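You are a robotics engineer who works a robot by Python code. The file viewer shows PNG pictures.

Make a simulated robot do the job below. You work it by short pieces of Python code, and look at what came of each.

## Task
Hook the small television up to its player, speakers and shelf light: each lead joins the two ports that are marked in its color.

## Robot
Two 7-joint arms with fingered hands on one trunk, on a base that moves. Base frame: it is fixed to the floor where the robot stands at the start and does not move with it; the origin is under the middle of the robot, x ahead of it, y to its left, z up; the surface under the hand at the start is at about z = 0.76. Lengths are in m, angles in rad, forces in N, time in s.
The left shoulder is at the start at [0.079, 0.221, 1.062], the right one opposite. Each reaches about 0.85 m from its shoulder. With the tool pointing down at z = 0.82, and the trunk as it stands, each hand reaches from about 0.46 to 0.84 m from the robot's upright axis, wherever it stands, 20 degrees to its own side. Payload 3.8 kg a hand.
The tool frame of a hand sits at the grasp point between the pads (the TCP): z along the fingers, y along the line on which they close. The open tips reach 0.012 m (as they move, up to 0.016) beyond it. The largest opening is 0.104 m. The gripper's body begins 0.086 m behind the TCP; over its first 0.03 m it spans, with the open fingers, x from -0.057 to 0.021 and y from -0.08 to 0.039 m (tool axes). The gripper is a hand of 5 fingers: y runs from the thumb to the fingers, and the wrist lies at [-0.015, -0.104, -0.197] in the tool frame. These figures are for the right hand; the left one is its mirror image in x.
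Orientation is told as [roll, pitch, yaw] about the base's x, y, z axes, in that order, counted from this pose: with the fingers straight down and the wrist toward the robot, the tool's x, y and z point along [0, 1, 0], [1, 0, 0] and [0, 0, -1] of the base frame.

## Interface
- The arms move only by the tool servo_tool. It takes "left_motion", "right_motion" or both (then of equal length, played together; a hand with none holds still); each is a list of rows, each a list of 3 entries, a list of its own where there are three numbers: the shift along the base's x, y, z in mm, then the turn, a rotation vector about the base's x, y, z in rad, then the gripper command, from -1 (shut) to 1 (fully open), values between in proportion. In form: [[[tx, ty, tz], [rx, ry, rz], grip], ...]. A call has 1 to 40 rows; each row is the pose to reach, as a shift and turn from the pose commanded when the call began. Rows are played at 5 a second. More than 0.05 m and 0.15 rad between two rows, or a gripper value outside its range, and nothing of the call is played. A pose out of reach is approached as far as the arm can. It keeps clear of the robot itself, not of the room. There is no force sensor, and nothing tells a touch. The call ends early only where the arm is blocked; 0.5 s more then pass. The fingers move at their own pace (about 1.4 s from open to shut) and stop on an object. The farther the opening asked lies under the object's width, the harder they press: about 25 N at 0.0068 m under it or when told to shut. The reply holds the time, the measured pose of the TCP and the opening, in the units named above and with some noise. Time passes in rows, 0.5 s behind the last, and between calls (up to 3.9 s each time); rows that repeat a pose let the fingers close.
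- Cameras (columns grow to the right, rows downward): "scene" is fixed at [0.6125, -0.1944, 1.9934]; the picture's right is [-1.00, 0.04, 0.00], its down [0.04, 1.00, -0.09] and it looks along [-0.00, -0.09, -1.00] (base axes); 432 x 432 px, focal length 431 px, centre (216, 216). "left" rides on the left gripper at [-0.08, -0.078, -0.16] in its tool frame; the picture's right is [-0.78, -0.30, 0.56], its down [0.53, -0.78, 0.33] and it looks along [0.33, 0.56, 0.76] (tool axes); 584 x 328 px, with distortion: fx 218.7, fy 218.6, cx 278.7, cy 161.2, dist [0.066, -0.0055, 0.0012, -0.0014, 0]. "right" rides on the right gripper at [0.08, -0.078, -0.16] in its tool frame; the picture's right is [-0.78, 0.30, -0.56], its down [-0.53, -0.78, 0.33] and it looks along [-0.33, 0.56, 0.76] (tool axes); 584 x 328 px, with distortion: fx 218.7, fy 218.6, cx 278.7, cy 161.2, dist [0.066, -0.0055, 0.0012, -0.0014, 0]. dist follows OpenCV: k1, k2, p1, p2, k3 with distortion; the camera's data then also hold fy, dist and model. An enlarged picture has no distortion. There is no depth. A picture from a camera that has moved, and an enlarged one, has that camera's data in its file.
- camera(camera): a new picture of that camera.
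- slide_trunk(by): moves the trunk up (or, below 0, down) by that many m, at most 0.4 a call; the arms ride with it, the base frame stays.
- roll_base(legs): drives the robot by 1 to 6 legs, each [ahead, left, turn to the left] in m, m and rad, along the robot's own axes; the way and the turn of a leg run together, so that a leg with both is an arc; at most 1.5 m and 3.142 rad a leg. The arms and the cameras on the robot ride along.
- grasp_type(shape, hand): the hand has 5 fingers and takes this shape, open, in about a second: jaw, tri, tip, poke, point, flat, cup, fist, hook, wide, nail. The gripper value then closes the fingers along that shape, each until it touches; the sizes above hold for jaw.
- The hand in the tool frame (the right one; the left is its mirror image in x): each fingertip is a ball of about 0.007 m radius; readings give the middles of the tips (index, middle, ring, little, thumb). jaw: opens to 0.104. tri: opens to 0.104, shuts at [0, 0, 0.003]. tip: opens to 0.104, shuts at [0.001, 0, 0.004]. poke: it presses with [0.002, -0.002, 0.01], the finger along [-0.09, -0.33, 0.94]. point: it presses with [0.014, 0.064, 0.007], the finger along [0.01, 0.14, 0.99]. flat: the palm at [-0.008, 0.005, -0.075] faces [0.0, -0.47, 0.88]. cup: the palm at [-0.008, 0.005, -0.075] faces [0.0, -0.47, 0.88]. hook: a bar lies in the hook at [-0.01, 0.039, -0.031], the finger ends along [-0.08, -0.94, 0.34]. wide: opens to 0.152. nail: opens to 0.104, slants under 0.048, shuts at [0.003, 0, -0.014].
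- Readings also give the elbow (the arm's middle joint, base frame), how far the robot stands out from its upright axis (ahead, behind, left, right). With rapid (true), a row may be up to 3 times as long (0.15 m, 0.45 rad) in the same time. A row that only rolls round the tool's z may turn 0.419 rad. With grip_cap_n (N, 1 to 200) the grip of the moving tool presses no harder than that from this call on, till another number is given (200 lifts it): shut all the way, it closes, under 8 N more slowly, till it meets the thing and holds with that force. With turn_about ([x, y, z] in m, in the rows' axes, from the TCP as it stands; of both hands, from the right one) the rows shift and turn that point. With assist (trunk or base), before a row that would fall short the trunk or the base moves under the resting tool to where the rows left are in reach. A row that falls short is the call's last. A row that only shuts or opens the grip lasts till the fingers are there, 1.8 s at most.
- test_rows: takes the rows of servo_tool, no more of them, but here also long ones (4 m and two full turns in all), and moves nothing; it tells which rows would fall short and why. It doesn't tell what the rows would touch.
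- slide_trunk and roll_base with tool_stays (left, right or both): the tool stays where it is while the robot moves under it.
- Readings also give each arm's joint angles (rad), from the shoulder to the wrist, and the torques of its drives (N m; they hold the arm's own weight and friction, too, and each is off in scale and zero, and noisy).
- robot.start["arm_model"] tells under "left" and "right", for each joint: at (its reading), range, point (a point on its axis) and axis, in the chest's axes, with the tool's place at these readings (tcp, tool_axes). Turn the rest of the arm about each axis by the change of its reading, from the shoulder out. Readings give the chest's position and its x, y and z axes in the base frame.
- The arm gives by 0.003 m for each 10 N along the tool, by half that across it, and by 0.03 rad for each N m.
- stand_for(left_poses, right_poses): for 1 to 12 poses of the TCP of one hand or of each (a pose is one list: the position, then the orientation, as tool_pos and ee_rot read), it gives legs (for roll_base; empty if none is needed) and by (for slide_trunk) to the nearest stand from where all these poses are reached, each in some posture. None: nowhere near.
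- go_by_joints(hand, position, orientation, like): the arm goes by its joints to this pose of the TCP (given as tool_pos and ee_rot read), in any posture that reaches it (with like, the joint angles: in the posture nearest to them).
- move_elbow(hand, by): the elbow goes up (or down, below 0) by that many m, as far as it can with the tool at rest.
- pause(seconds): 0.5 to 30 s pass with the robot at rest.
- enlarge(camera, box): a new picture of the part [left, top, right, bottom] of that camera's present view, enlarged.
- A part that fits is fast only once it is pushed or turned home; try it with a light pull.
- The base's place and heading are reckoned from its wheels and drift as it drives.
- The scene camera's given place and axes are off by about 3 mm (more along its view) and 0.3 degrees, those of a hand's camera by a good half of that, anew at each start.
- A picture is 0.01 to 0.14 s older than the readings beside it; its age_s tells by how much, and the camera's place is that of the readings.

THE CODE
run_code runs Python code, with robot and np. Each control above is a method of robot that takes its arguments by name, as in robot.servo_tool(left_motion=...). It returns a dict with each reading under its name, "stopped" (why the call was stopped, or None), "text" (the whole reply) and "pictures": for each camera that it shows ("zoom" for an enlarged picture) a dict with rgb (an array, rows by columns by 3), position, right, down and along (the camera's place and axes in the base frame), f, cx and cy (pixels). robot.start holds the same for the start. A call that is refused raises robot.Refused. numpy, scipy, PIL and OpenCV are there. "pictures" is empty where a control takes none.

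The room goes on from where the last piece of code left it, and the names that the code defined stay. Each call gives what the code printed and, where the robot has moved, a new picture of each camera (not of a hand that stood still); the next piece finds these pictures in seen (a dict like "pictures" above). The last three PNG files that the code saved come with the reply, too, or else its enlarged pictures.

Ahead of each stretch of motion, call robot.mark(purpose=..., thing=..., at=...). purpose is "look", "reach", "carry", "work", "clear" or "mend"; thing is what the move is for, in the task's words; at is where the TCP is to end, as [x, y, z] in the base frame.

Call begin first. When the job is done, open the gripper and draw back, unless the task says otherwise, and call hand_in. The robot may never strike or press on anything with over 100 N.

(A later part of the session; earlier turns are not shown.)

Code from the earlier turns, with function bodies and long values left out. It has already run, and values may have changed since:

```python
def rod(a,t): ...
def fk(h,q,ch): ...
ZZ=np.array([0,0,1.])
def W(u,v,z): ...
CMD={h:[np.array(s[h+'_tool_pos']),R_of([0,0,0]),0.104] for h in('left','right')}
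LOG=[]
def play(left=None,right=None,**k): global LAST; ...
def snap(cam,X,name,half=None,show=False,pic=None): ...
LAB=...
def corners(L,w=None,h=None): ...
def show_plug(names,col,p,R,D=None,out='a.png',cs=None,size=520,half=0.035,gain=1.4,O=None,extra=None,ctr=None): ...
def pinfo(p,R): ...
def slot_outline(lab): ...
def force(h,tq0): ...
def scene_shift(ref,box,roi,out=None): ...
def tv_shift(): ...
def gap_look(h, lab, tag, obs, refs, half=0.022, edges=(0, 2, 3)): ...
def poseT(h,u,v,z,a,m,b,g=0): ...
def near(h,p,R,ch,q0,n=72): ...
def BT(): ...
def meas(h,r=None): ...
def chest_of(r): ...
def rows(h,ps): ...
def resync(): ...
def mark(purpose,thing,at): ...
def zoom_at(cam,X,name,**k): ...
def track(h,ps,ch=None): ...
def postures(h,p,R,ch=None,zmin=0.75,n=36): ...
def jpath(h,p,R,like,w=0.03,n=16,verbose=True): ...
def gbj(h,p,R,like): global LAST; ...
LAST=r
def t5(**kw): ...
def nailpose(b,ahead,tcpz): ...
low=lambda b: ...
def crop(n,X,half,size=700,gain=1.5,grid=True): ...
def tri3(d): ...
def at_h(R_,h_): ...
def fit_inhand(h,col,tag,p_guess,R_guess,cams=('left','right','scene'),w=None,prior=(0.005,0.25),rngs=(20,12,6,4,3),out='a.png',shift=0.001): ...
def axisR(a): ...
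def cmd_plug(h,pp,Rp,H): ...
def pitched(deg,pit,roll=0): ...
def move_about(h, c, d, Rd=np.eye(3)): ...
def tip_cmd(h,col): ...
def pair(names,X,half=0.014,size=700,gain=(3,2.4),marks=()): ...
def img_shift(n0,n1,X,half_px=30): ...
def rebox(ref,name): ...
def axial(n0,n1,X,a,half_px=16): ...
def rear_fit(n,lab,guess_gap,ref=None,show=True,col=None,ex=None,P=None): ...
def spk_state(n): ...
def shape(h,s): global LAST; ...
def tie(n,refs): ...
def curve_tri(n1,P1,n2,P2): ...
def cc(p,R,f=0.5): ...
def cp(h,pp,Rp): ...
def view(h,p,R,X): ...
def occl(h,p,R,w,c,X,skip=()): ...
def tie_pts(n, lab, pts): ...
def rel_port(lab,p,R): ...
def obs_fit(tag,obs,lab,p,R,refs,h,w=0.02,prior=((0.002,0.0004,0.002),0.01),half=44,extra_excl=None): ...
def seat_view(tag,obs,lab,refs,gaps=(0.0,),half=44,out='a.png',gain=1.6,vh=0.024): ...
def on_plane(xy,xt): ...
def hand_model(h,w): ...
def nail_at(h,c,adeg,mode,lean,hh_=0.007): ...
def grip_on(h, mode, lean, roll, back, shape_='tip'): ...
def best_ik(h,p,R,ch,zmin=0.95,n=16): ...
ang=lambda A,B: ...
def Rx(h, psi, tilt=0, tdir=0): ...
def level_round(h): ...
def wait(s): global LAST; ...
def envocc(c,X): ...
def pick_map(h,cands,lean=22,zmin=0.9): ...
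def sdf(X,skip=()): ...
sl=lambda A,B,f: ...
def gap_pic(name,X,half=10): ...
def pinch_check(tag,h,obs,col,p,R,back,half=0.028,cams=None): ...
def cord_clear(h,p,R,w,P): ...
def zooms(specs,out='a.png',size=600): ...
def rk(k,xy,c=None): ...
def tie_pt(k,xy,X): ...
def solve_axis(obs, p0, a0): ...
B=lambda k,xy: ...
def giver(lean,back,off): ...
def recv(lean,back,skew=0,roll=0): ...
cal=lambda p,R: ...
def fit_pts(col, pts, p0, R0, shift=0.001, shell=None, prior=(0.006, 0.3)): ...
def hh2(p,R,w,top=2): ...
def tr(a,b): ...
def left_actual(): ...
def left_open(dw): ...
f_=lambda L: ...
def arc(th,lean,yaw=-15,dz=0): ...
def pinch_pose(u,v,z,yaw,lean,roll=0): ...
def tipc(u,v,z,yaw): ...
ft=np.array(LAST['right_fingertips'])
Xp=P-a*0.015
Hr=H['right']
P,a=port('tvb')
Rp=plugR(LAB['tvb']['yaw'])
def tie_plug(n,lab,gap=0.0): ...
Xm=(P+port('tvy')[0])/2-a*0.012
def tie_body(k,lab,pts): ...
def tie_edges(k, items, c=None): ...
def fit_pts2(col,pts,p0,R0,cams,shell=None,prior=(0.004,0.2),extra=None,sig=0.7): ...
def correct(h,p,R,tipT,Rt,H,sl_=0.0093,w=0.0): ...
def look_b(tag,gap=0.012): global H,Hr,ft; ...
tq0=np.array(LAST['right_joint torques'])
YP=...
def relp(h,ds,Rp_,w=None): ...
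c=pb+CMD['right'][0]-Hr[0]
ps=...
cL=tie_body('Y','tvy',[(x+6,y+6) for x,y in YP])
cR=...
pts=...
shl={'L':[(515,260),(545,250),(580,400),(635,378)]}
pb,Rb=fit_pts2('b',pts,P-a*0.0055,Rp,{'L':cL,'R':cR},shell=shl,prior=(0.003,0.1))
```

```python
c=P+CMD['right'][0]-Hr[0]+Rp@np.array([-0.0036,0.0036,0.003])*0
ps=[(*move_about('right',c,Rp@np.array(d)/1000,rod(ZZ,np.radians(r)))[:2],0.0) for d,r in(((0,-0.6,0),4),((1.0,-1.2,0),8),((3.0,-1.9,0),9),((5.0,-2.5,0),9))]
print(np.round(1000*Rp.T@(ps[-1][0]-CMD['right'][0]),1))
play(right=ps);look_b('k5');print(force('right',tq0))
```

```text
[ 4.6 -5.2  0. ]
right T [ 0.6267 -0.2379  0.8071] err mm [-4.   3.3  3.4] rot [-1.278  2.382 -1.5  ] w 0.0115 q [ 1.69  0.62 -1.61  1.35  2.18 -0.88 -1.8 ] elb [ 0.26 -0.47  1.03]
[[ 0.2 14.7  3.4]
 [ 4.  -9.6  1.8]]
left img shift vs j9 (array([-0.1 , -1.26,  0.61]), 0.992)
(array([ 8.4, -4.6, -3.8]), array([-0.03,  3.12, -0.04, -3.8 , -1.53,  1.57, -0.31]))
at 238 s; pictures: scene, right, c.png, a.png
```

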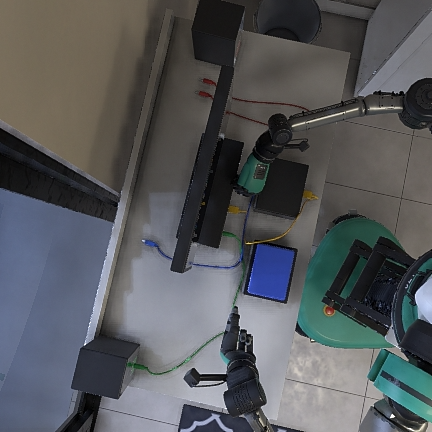

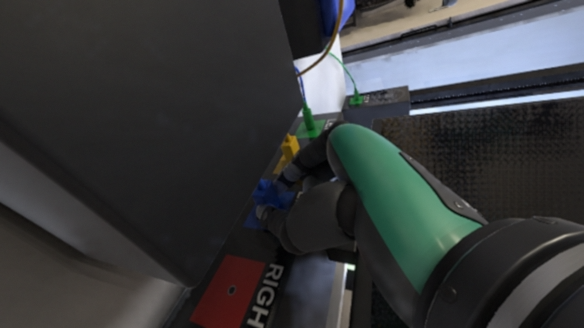

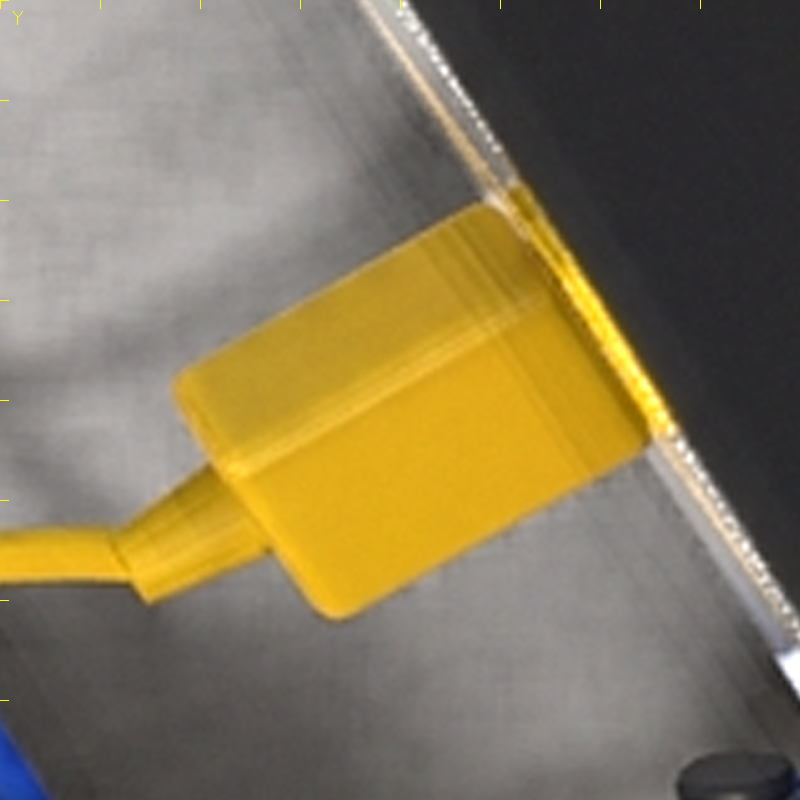

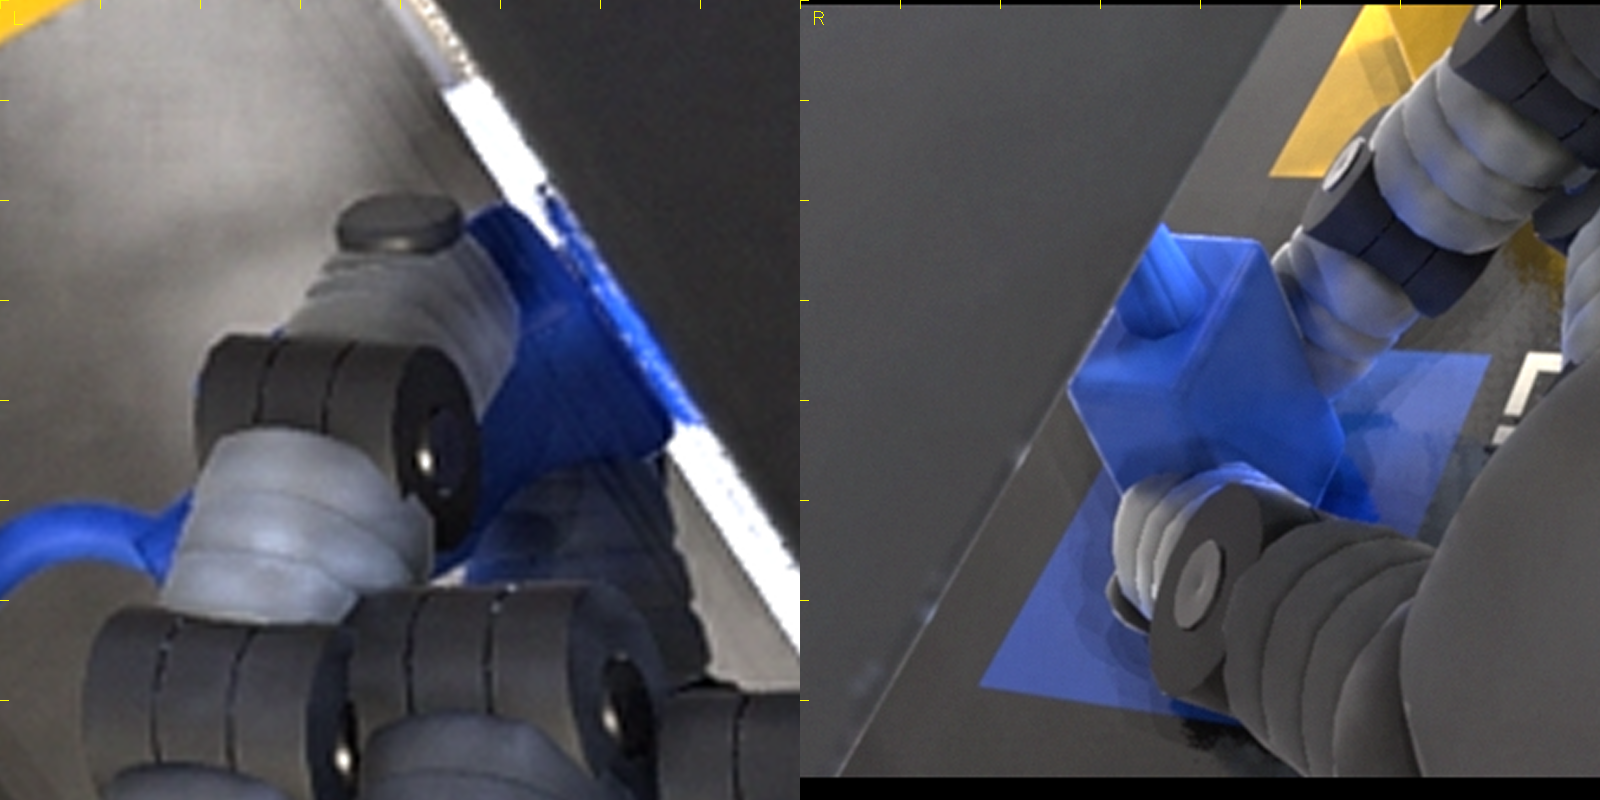

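```python
cL=tie_body('Y','tvy',[(x+7,y+5) for x,y in YP])
cR=tie_edges('R',[('tvb',3,(600,351)),('tvb',3,(685,355)),('tvb',1,(190,687)),('tvb',1,(350,712)),('tvb',0,(688,360)),('tvb',0,(620,530)),('tvb',2,(190,668)),('tvb',2,(295,485))])
pts={'L':[(468,217),(495,205),(512,206),(535,225),(672,425),(668,445),(640,460),(195,385),(275,330)],'R':[(375,233),(450,238),(462,247),(490,320),(520,380),(543,435),(540,460),(520,500),(270,390),(290,435),(315,485),(290,350)]}
pb,Rb=fit_pts2('b',pts,P-a*0.0005,Rp,{'L':cL,'R':cR},prior=(0.003,0.1))
rel_port('tvb',pb,Rb);print([np.round(1000*Rb.T@(Hr[0]+Hr[1]@ft[f]-pb),1) for f in(0,4)],pinfo(pb,Rb),np.round(Rp.T@Hr[1],2))
show_plug(['k5_l','k5_r'],'b',pb,Rb,cs={'k5_l':cL,'k5_r':cR},size=800,half=0.032,gain=1.8,ctr=Xp,extra=[(slot_outline('tvb'),(0,255,0),True),(corners(LAB['tvb']),(255,255,0),True)])
```

```text
Y tie px [1.59 2.57] [-0.3 -0.4  0.3  0.6 -0.2  0.1  0.2 -0.1  0.7  0.2 -0.1 -0.6]
R tie px [2.24 0.47] [-0.2 -0.1 -0.4  0.1 -0.7  0.7  0.2 -0.3]
res [ 0.8  0.  -0.7 -0.1 -0.5 -0.1 -0.4 -0.3  0.3  1.   0.9  0.2 -2.   0.4  0.   1.   0.5 -1.   0.6  1.4 -1.2] sd [0.12 0.14 0.11] [0.7 0.4 0.5]
tip-port mm [ 9.07 -0.07 -0.15] front [-0.23 -0.22  0.1 ] rot deg [1.2 1.5 0.9]
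[array([-12.8,  13.5,   4.6]), array([-12. , -11.1,   4.1])] front [ 0.637  -0.236   0.7992] yaw -1.0 pitch -1.5 roll 1.2 [[-0.84 -0.21  0.5 ]
 [-0.17  0.98  0.12]
 [-0.52  0.02 -0.86]]
at 238 s; pictures: a.png
```

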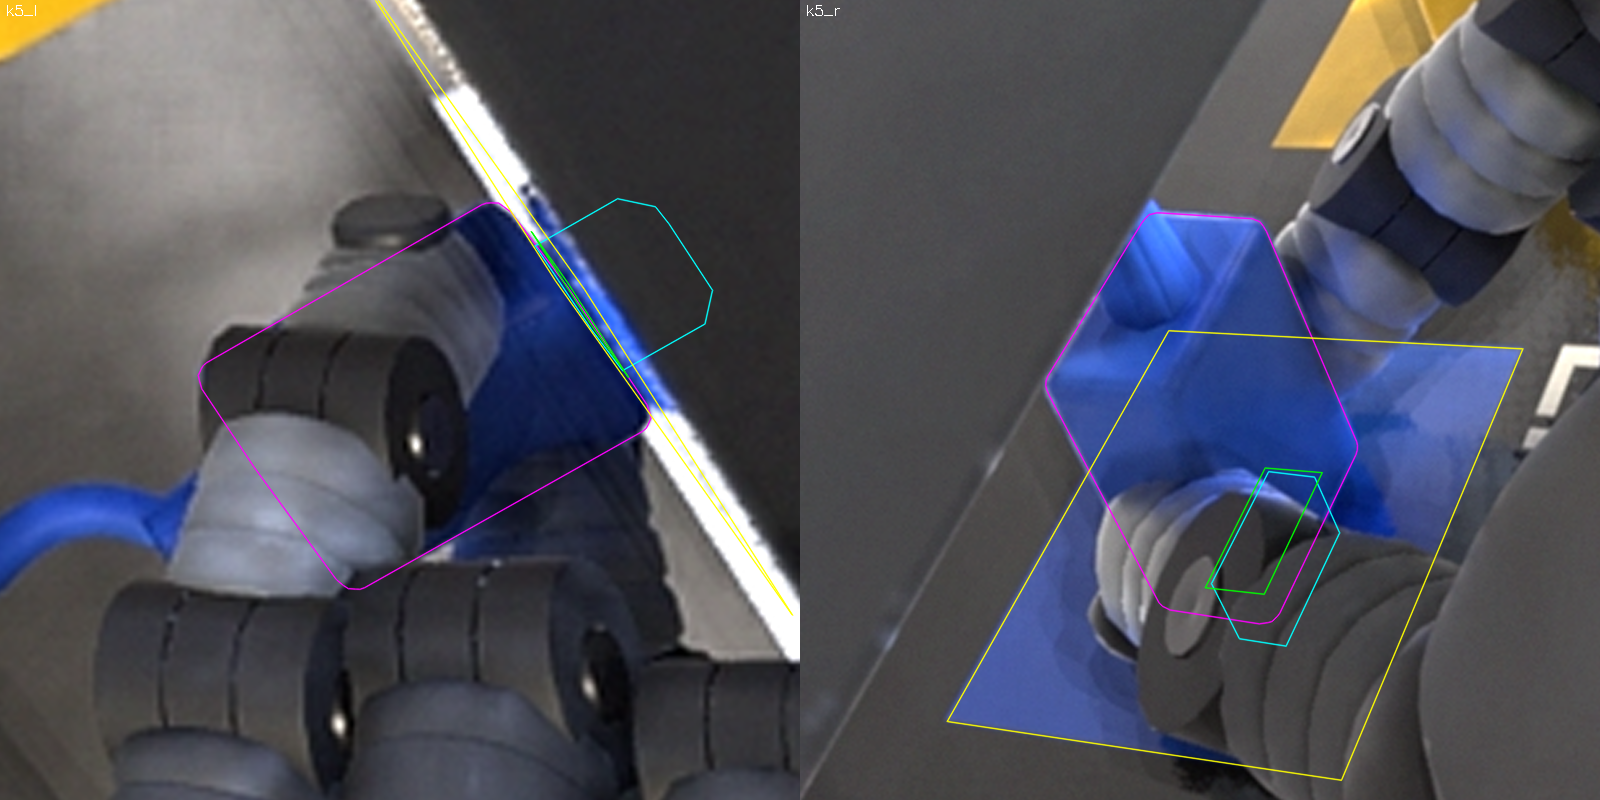

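```python
play(right=relp('right',[(3.2,-0.9,0),(3.2,-0.9,0)],Rp));print(force('right',tq0))
snap('left',Xm,'k6_l',half=30)
play(right=relp('right',[(-4,1.8,0.8),(-7.2,3.2,1.8),(-9.5,4,2.2),(-11.5,4.6,2.4)],Rp));look_b('k7');print(force('right',tq0))
zooms({'push':('k6_l',Xp,0.03,1.9),'pull':('k7_l',Xp,0.03,1.9)},size=800,out='c.png')
```

```text
right T [ 0.6276 -0.2371  0.8077] err mm [-6.3  5.1  4. ] rot [-1.283  2.38  -1.503] w 0.0115 q [ 1.71  0.61 -1.64  1.35  2.21 -0.87 -1.81] elb [ 0.26 -0.47  1.03]
(array([11.4, -6.8, -2.1]), array([ 1.85,  4.47,  1.03, -5.18, -1.93,  2.52, -0.49]))
right T [ 0.6229 -0.2375  0.8067] err mm [ 0.4 -0.2  0.6] rot [-1.265  2.385 -1.514] w 0.0114 q [ 1.71  0.64 -1.64  1.4   2.18 -0.84 -1.78] elb [ 0.25 -0.47  1.03]
[[ -0.1  14.2   3.6]
 [  0.  -10.7   2.4]]
left img shift vs j9 (array([-0.2 , -0.15,  0.12]), 0.99)
(array([-4.7, -2.1,  3.3]), array([ 0.55,  1.32,  0.58,  0.65, -0.02, -0.46,  0.  ]))
at 241 s; pictures: scene, right, a.png, c.png
```

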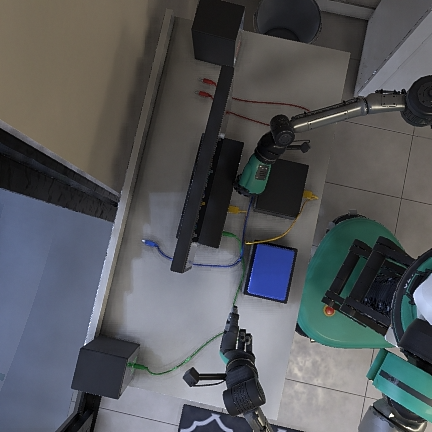

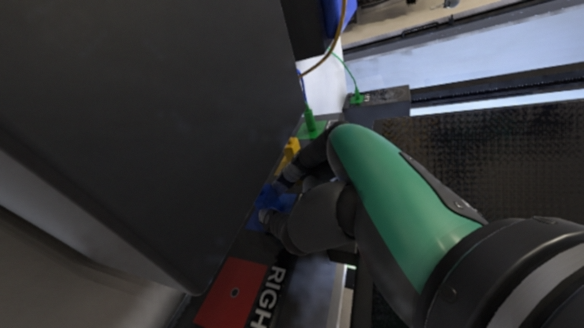

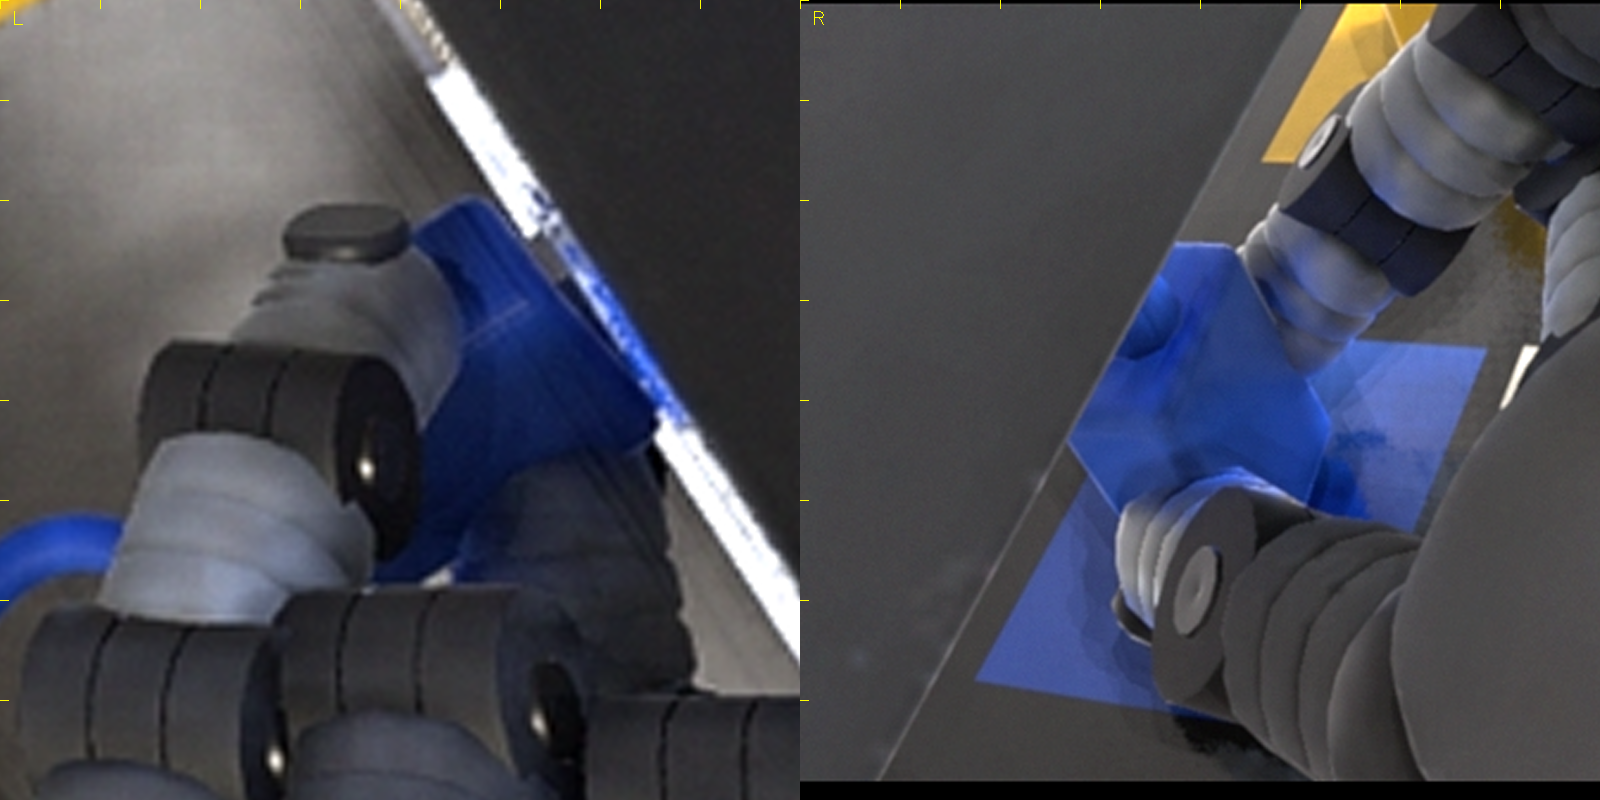

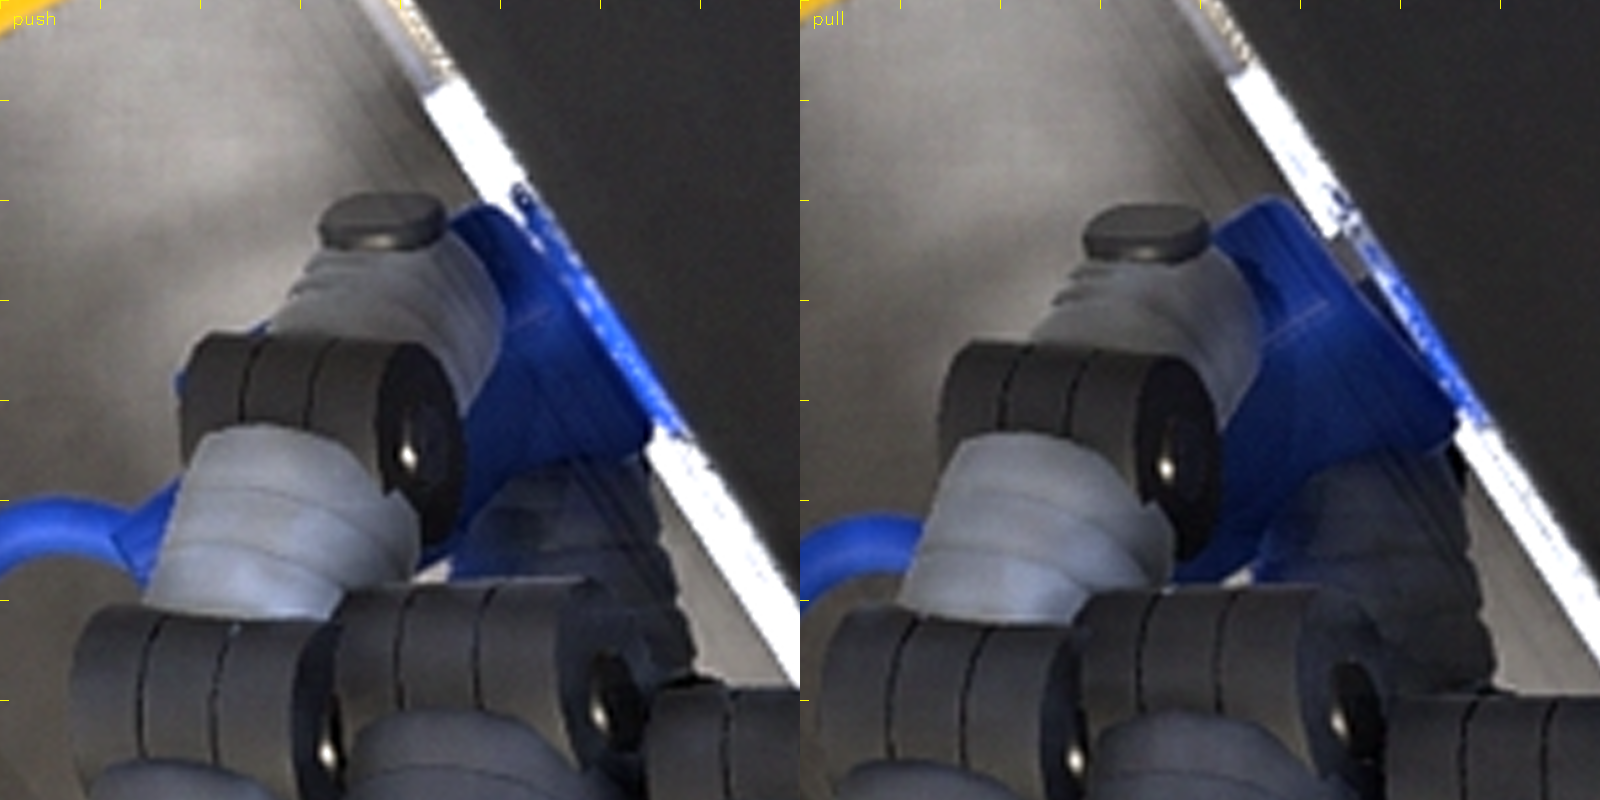

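```python
for i,r in enumerate(LOG[:24]):
    if 29<r['clock']<40:
        q=r['right_joint angles'];p_,R_,pts_,axs=fk('right',q,chest_of(r));J=np.cross(axs,p_-pts_)
        if 't0_' not in globals() or r['clock']<31.5:t0_=np.array(r['right_joint torques'])
        print(round(r['clock'],1),np.round(np.array(r['right_tool_pos'])*1000,1),np.round(np.linalg.lstsq(J,np.array(r['right_joint torques'])-t0_,rcond=None)[0],1))
snap('scene',W(0.64,-0.2,0.8),'tvref',half=70)
play(right=relp('right',[(4.3,-1.4,-0.6),(8.3,-3.5,-1.6),(11.5,-4.6,-2.4),(14,-5.4,-2.6),(16,-6,-2.8),(16,-6,-2.8)],Rp));look_b('k8');print(force('right',tq0))
```

```text
30.0 [ 540.1 -309.1  837. ] [0. 0. 0.]
31.4 [ 545.2 -311.   803.1] [0. 0. 0.]
32.7 [ 551.2 -312.5  804.2] [ 4.  -0.9 -0.1]
33.7 [ 553.8 -311.7  802.8] [ 7.1 -2.5 -0.4]
34.8 [ 558.6 -311.7  803. ] [10.5 -2.2 -0.5]
35.4 [ 559.7 -313.6  803.9] [13.5 -3.7 -0.4]
36.3 [ 556.5 -314.2  803.8] [-3.   0.9  1.8]
38.8 [ 539.8 -311.6  893.7] [ 6.2  1.3 -2.4]
right T [ 0.6291 -0.2396  0.807 ] err mm [-9.2  4.2  3.7] rot [-1.284  2.38  -1.506] w 0.0125 q [ 1.7   0.6  -1.62  1.32  2.2  -0.89 -1.82] elb [ 0.26 -0.46  1.03]
[[-0.7 15.6  3.8]
 [ 5.7 -9.   1.2]]
left img shift vs j9 (array([ 0.75, -3.85,  1.59]), 0.983)
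(array([15.1, -6.3, -3. ]), array([ 2.1 ,  4.06,  1.55, -6.17, -1.97,  2.78, -0.57]))
at 242 s; pictures: scene, right, c.png, a.png
```

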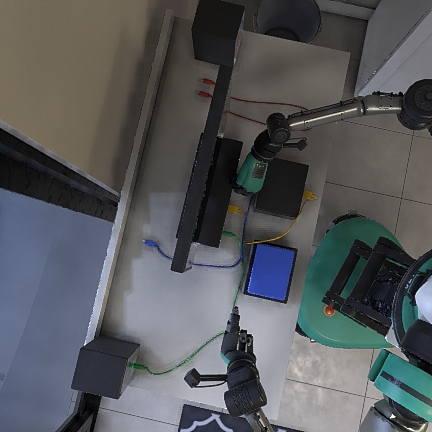

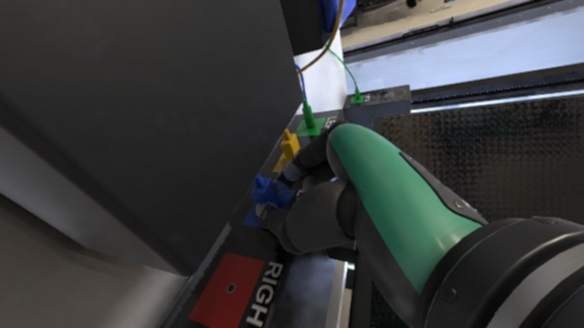

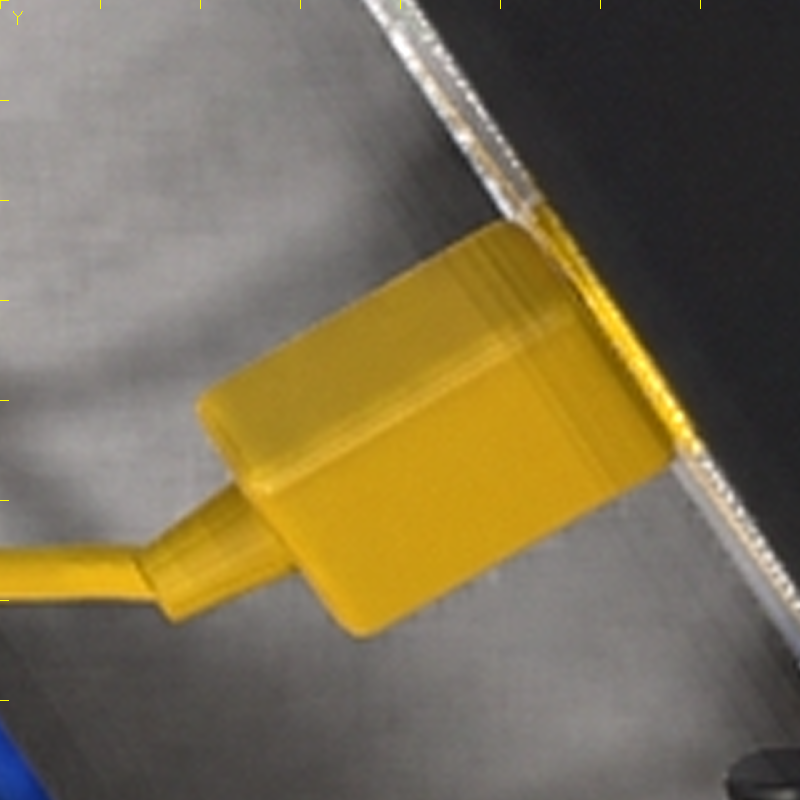

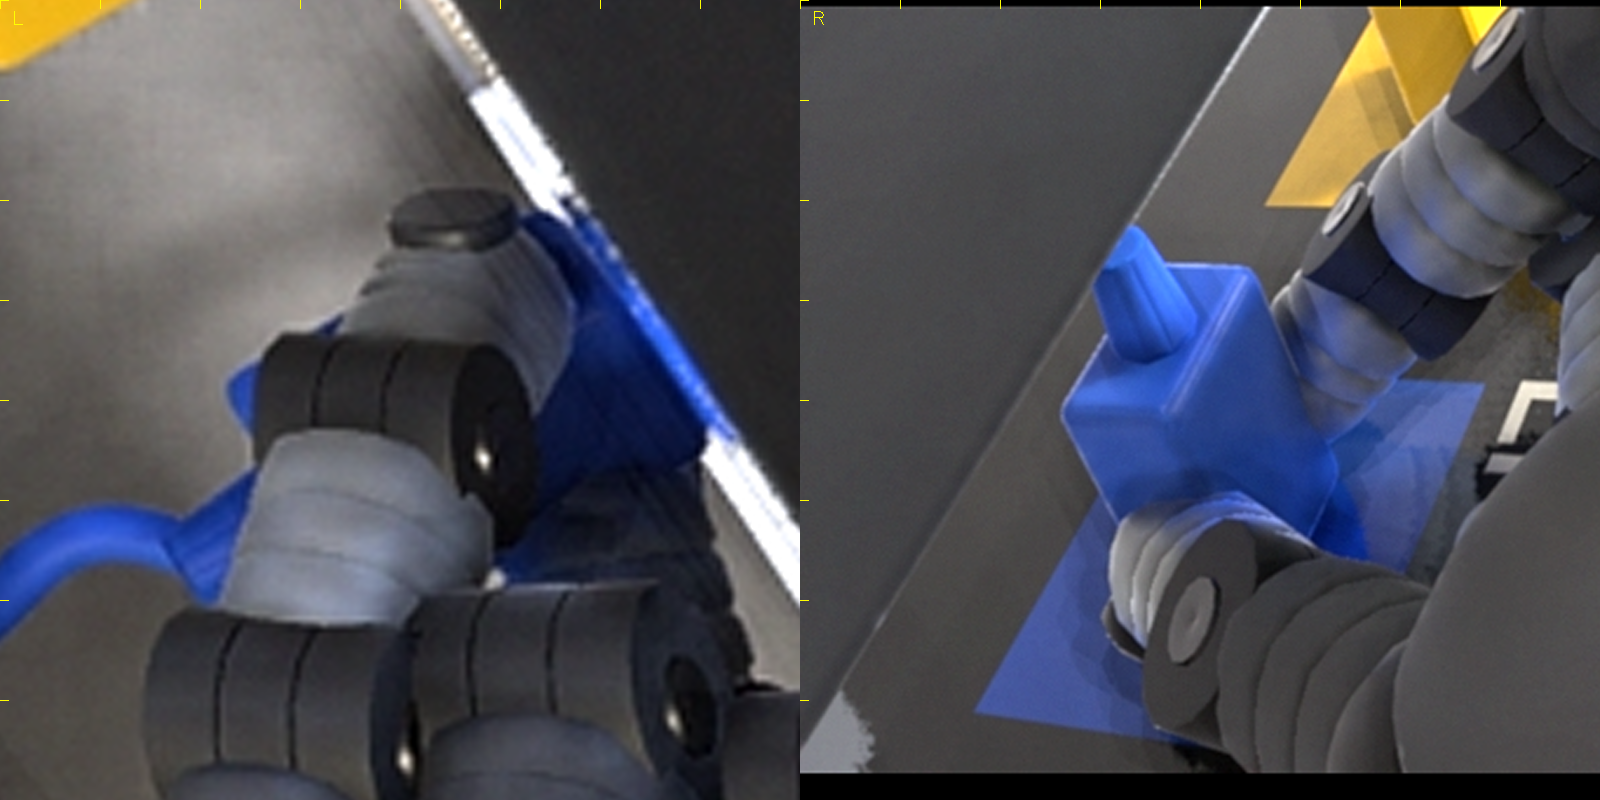

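```python
c=CMD['right'][0]+CMD['right'][1]@np.array([0,0.001,0.003])
ps=[(*move_about('right',c,Rp@np.array(d)/1000,rod(ZZ,np.radians(r)))[:2],0.0) for d,r in(((-5,2.2,0.8),-2),((-9.5,4.3,1.6),-6),((-12.3,5.6,2.0),-10))]
play(right=ps);print(force('right',tq0),np.round(np.array(LAST['right_fingertips'])[[0,4]]*1000,1));snap('left',Xm,'k9_l',half=30)
c=CMD['right'][0]+CMD['right'][1]@np.array([0,0.001,0.003])
ps=[(*move_about('right',c,Rp@np.array(d)/1000,rod(ZZ,np.radians(r)))[:2],0.0) for d,r in(((-1.8,0.5,0.2),-2.5),((-3.5,1.0,0.4),-5))]
play(right=ps);look_b('k10');print(force('right',tq0))
zooms({'eased':('k9_l',Xp,0.03,1.9),'pull':('k10_l',Xp,0.03,1.9)},size=800,out='c.png')
```

```text
right T [ 0.6263 -0.2377  0.806 ] err mm [ 0.3 -0.2  0.7] rot [-0.837  2.561 -1.516] w 0.0104 q [ 1.77  0.67 -1.73  1.5   2.07 -0.67 -1.52] elb [ 0.25 -0.48  1.05]
(array([-3.2, -1.5,  0.1]), array([-0.88,  1.  , -0.55,  0.38, -0.22, -0.45,  0.17])) [[  0.7  14.    3.9]
 [  1.4 -11.5   1.7]]
right T [ 0.6257 -0.2375  0.806 ] err mm [ 3.2 -1.2  0.3] rot [-0.606  2.626 -1.5  ] w 0.0105 q [ 1.8   0.69 -1.78  1.56  2.   -0.58 -1.38] elb [ 0.24 -0.48  1.05]
[[  0.7  14.    3.9]
 [  0.1 -10.3   1.4]]
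left img shift vs j9 (array([ 0.9 , -2.3 ,  0.84]), 0.977)
(array([-8.5, -3.1,  1.8]), array([-1.33,  1.99, -0.93,  1.22, -0.04, -1.02,  0.32]))
at 244 s; pictures: scene, right, left, a.png, c.png
```

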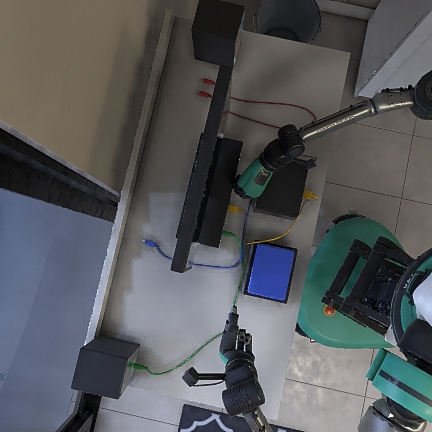

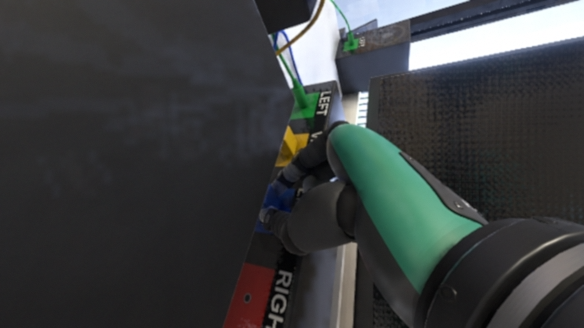

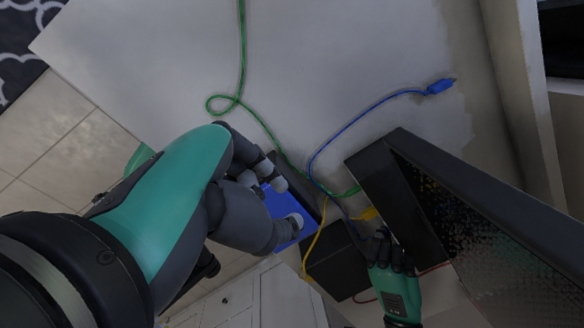

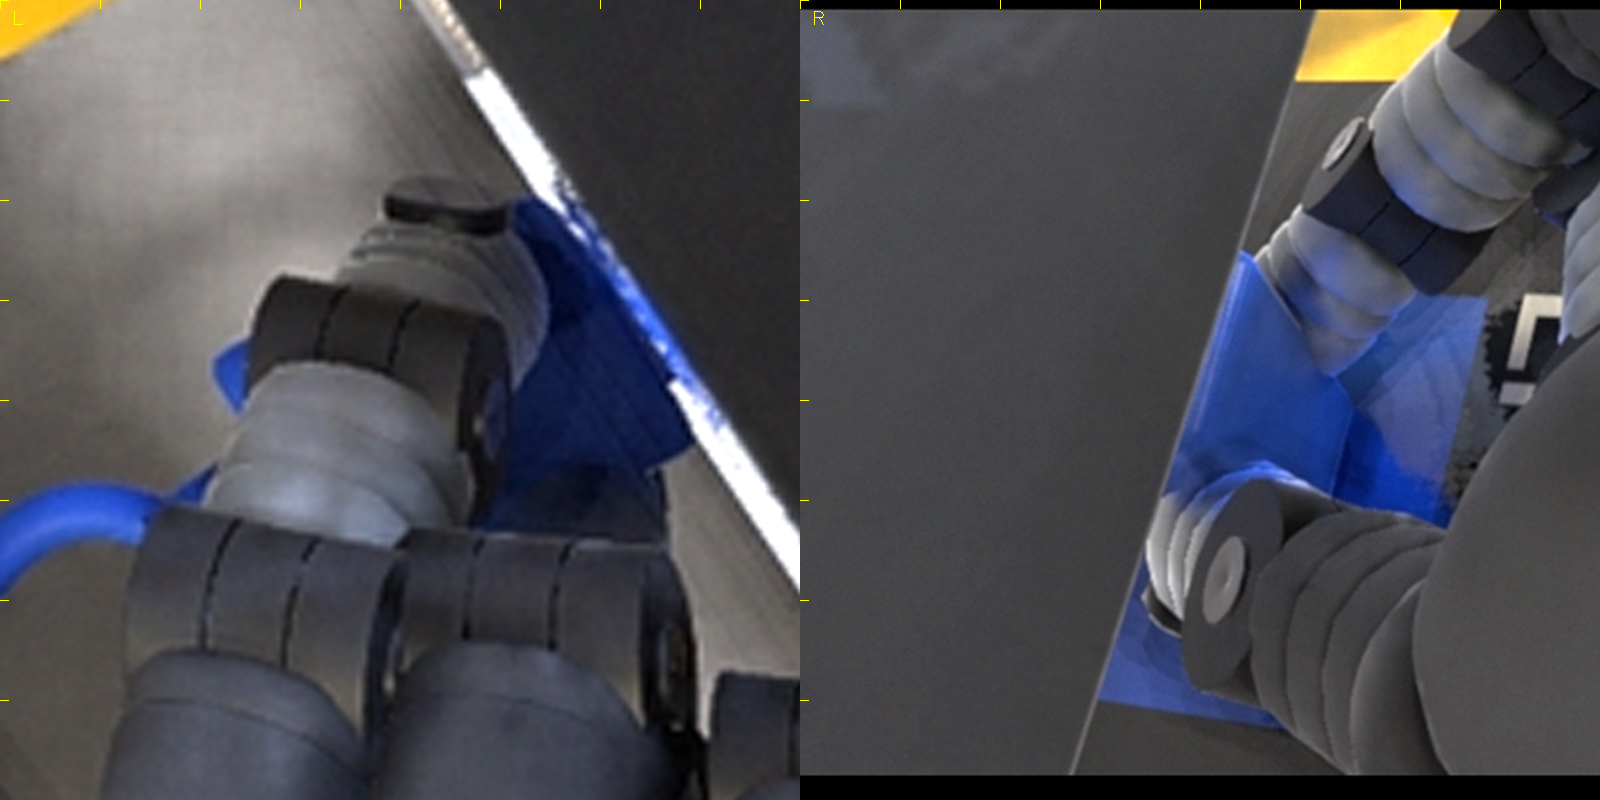

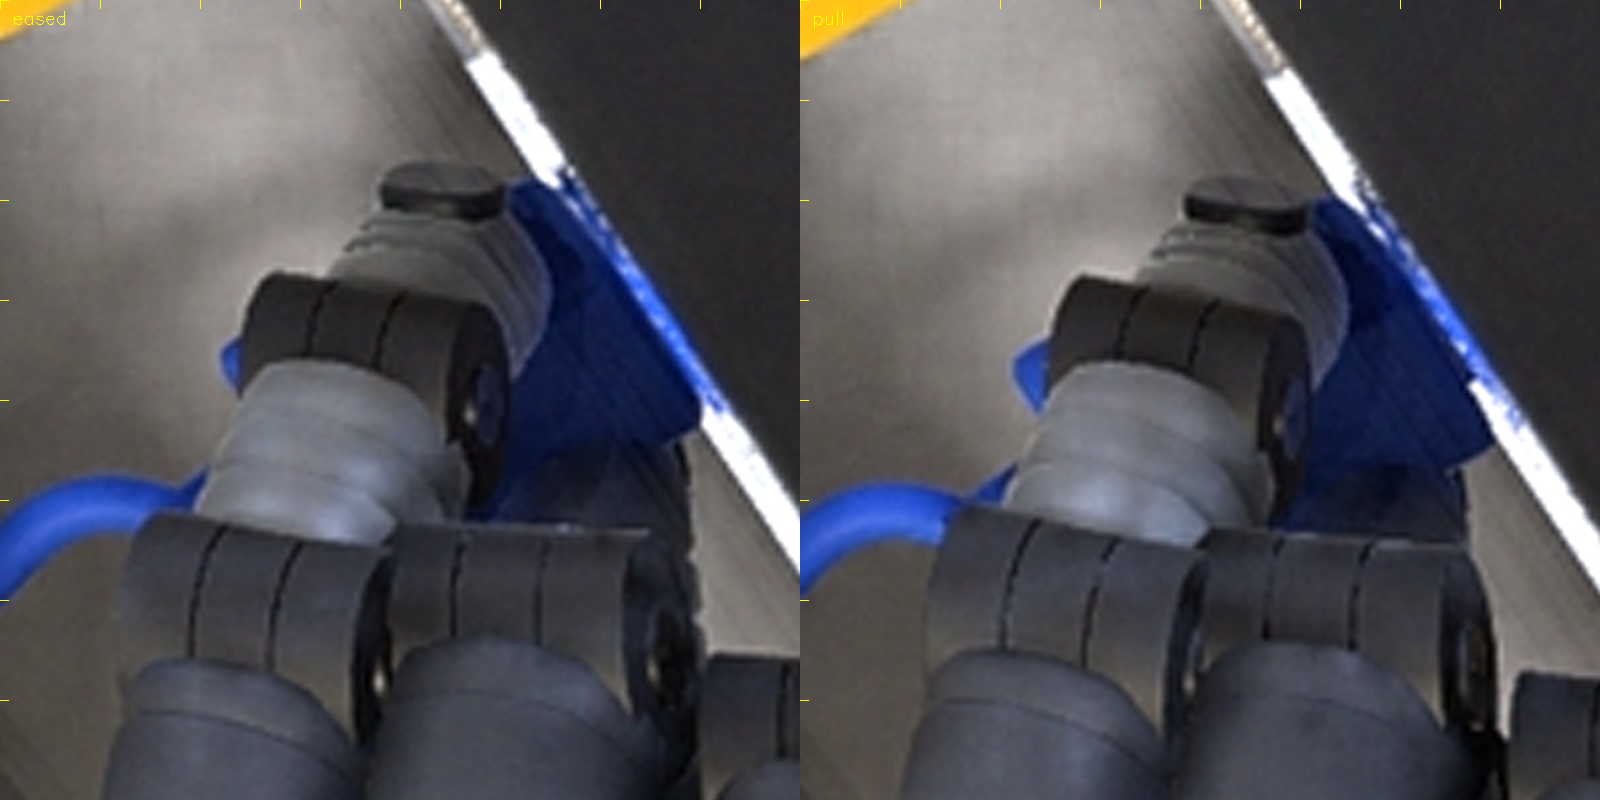

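```python
c=CMD['right'][0]+CMD['right'][1]@np.array([0,0.001,0.003])
ps=[(*move_about('right',c,Rp@np.array(d)/1000,rod(ZZ,np.radians(r)))[:2],0.0) for d,r in(((2.5,-0.6,-0.2),3),((5.0,-1.3,-0.5),5))]
play(right=ps);look_b('k11');print(force('right',tq0))
XA=W(0.835,-0.01,0.766);snap('scene',XA,'bA2_s',half=22);snap('left',XA,'bA2_l',half=27)
zooms({'S':('bA2_s',XA,0.05,1.5),'L':('bA2_l',XA,0.05,1.5)},size=700,out='c.png')
```

```text
right T [ 0.6268 -0.2364  0.8063] err mm [-0.6  1.5  1.1] rot [-0.833  2.565 -1.517] w 0.0109 q [ 1.76  0.66 -1.72  1.5   2.07 -0.67 -1.52] elb [ 0.25 -0.48  1.04]
[[-0.3 14.9  3.1]
 [ 3.1 -9.6  2.2]]
left img shift vs j9 (array([ 1.79, -3.82,  1.32]), 0.983)
(array([ 1. , -2.3, -1.4]), array([-0.91,  1.57, -0.03, -1.24, -0.51, -0.03,  0.09]))
at 245 s; pictures: scene, right, a.png, c.png
```

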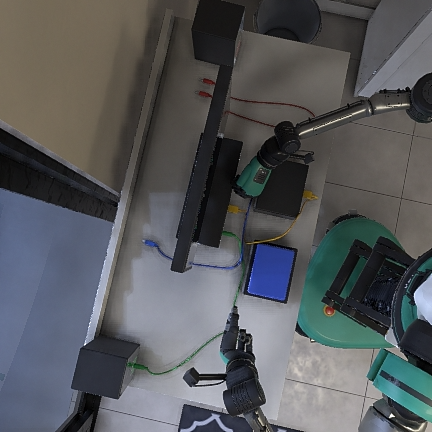

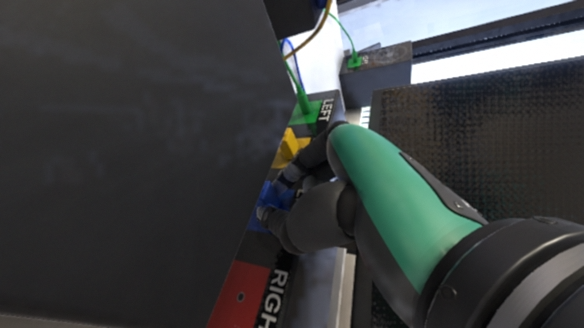

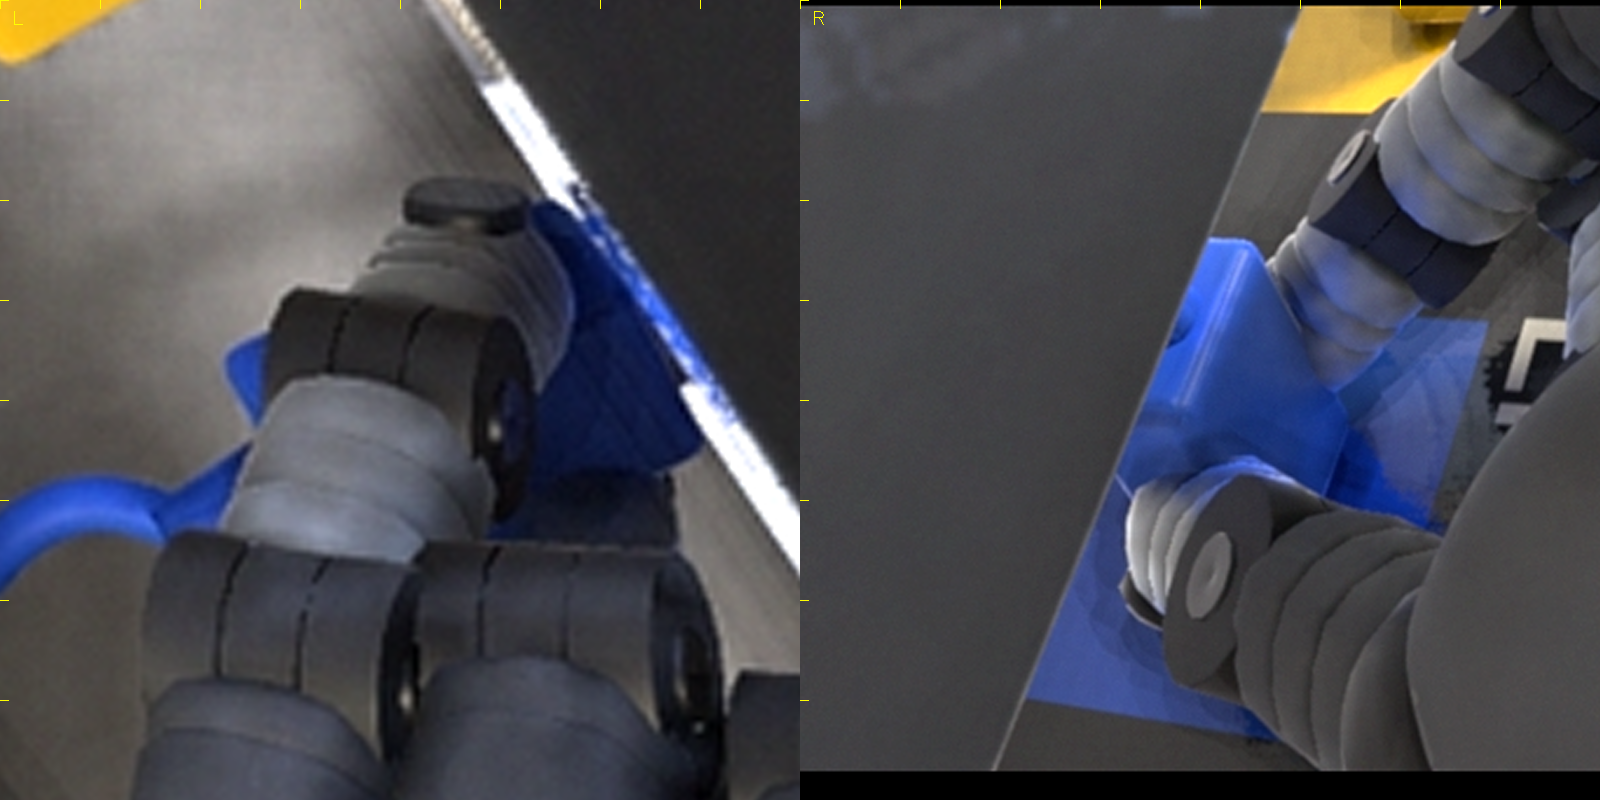

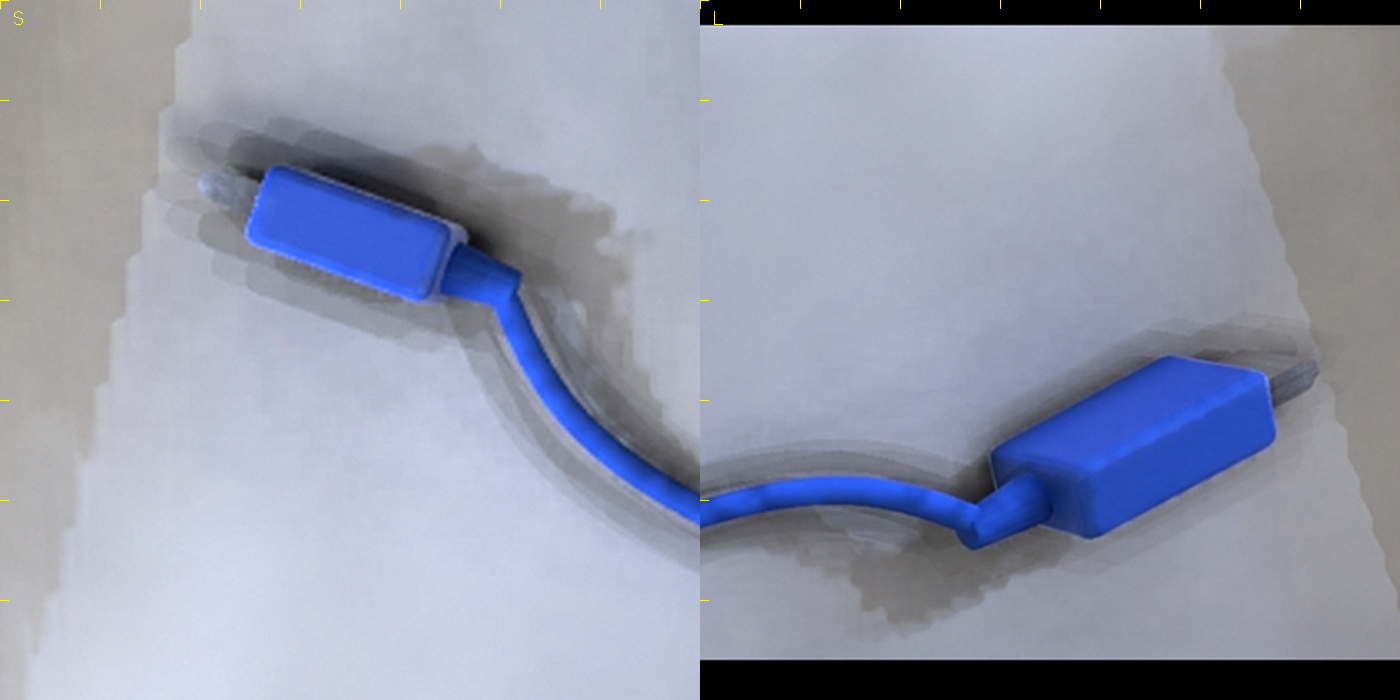

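```python
ps=relp('right',[(1.0,-1.6,0),(0.5,-1.6,0),(0,-1.0,0)],Rp);ps[1]=(ps[1][0],ps[1][1],0.028);ps[2]=(ps[2][0],ps[2][1],0.028)
mark('clear','blue lead',ps[-1][0])
play(right=ps);look_b('k12')
```

```text
right T [ 0.6272 -0.2391  0.8059] err mm [-0.2 -0.2  0.7] rot [-0.827  2.568 -1.516] w 0.0286 q [ 1.76  0.66 -1.72  1.49  2.06 -0.68 -1.52] elb [ 0.25 -0.48  1.04]
[[  0.1  20.7   4.4]
 [  0.1 -22.4   2.8]]
left img shift vs j9 (array([ 1.72, -3.76,  1.31]), 0.985)
at 247 s; pictures: scene, right, c.png, a.png
```

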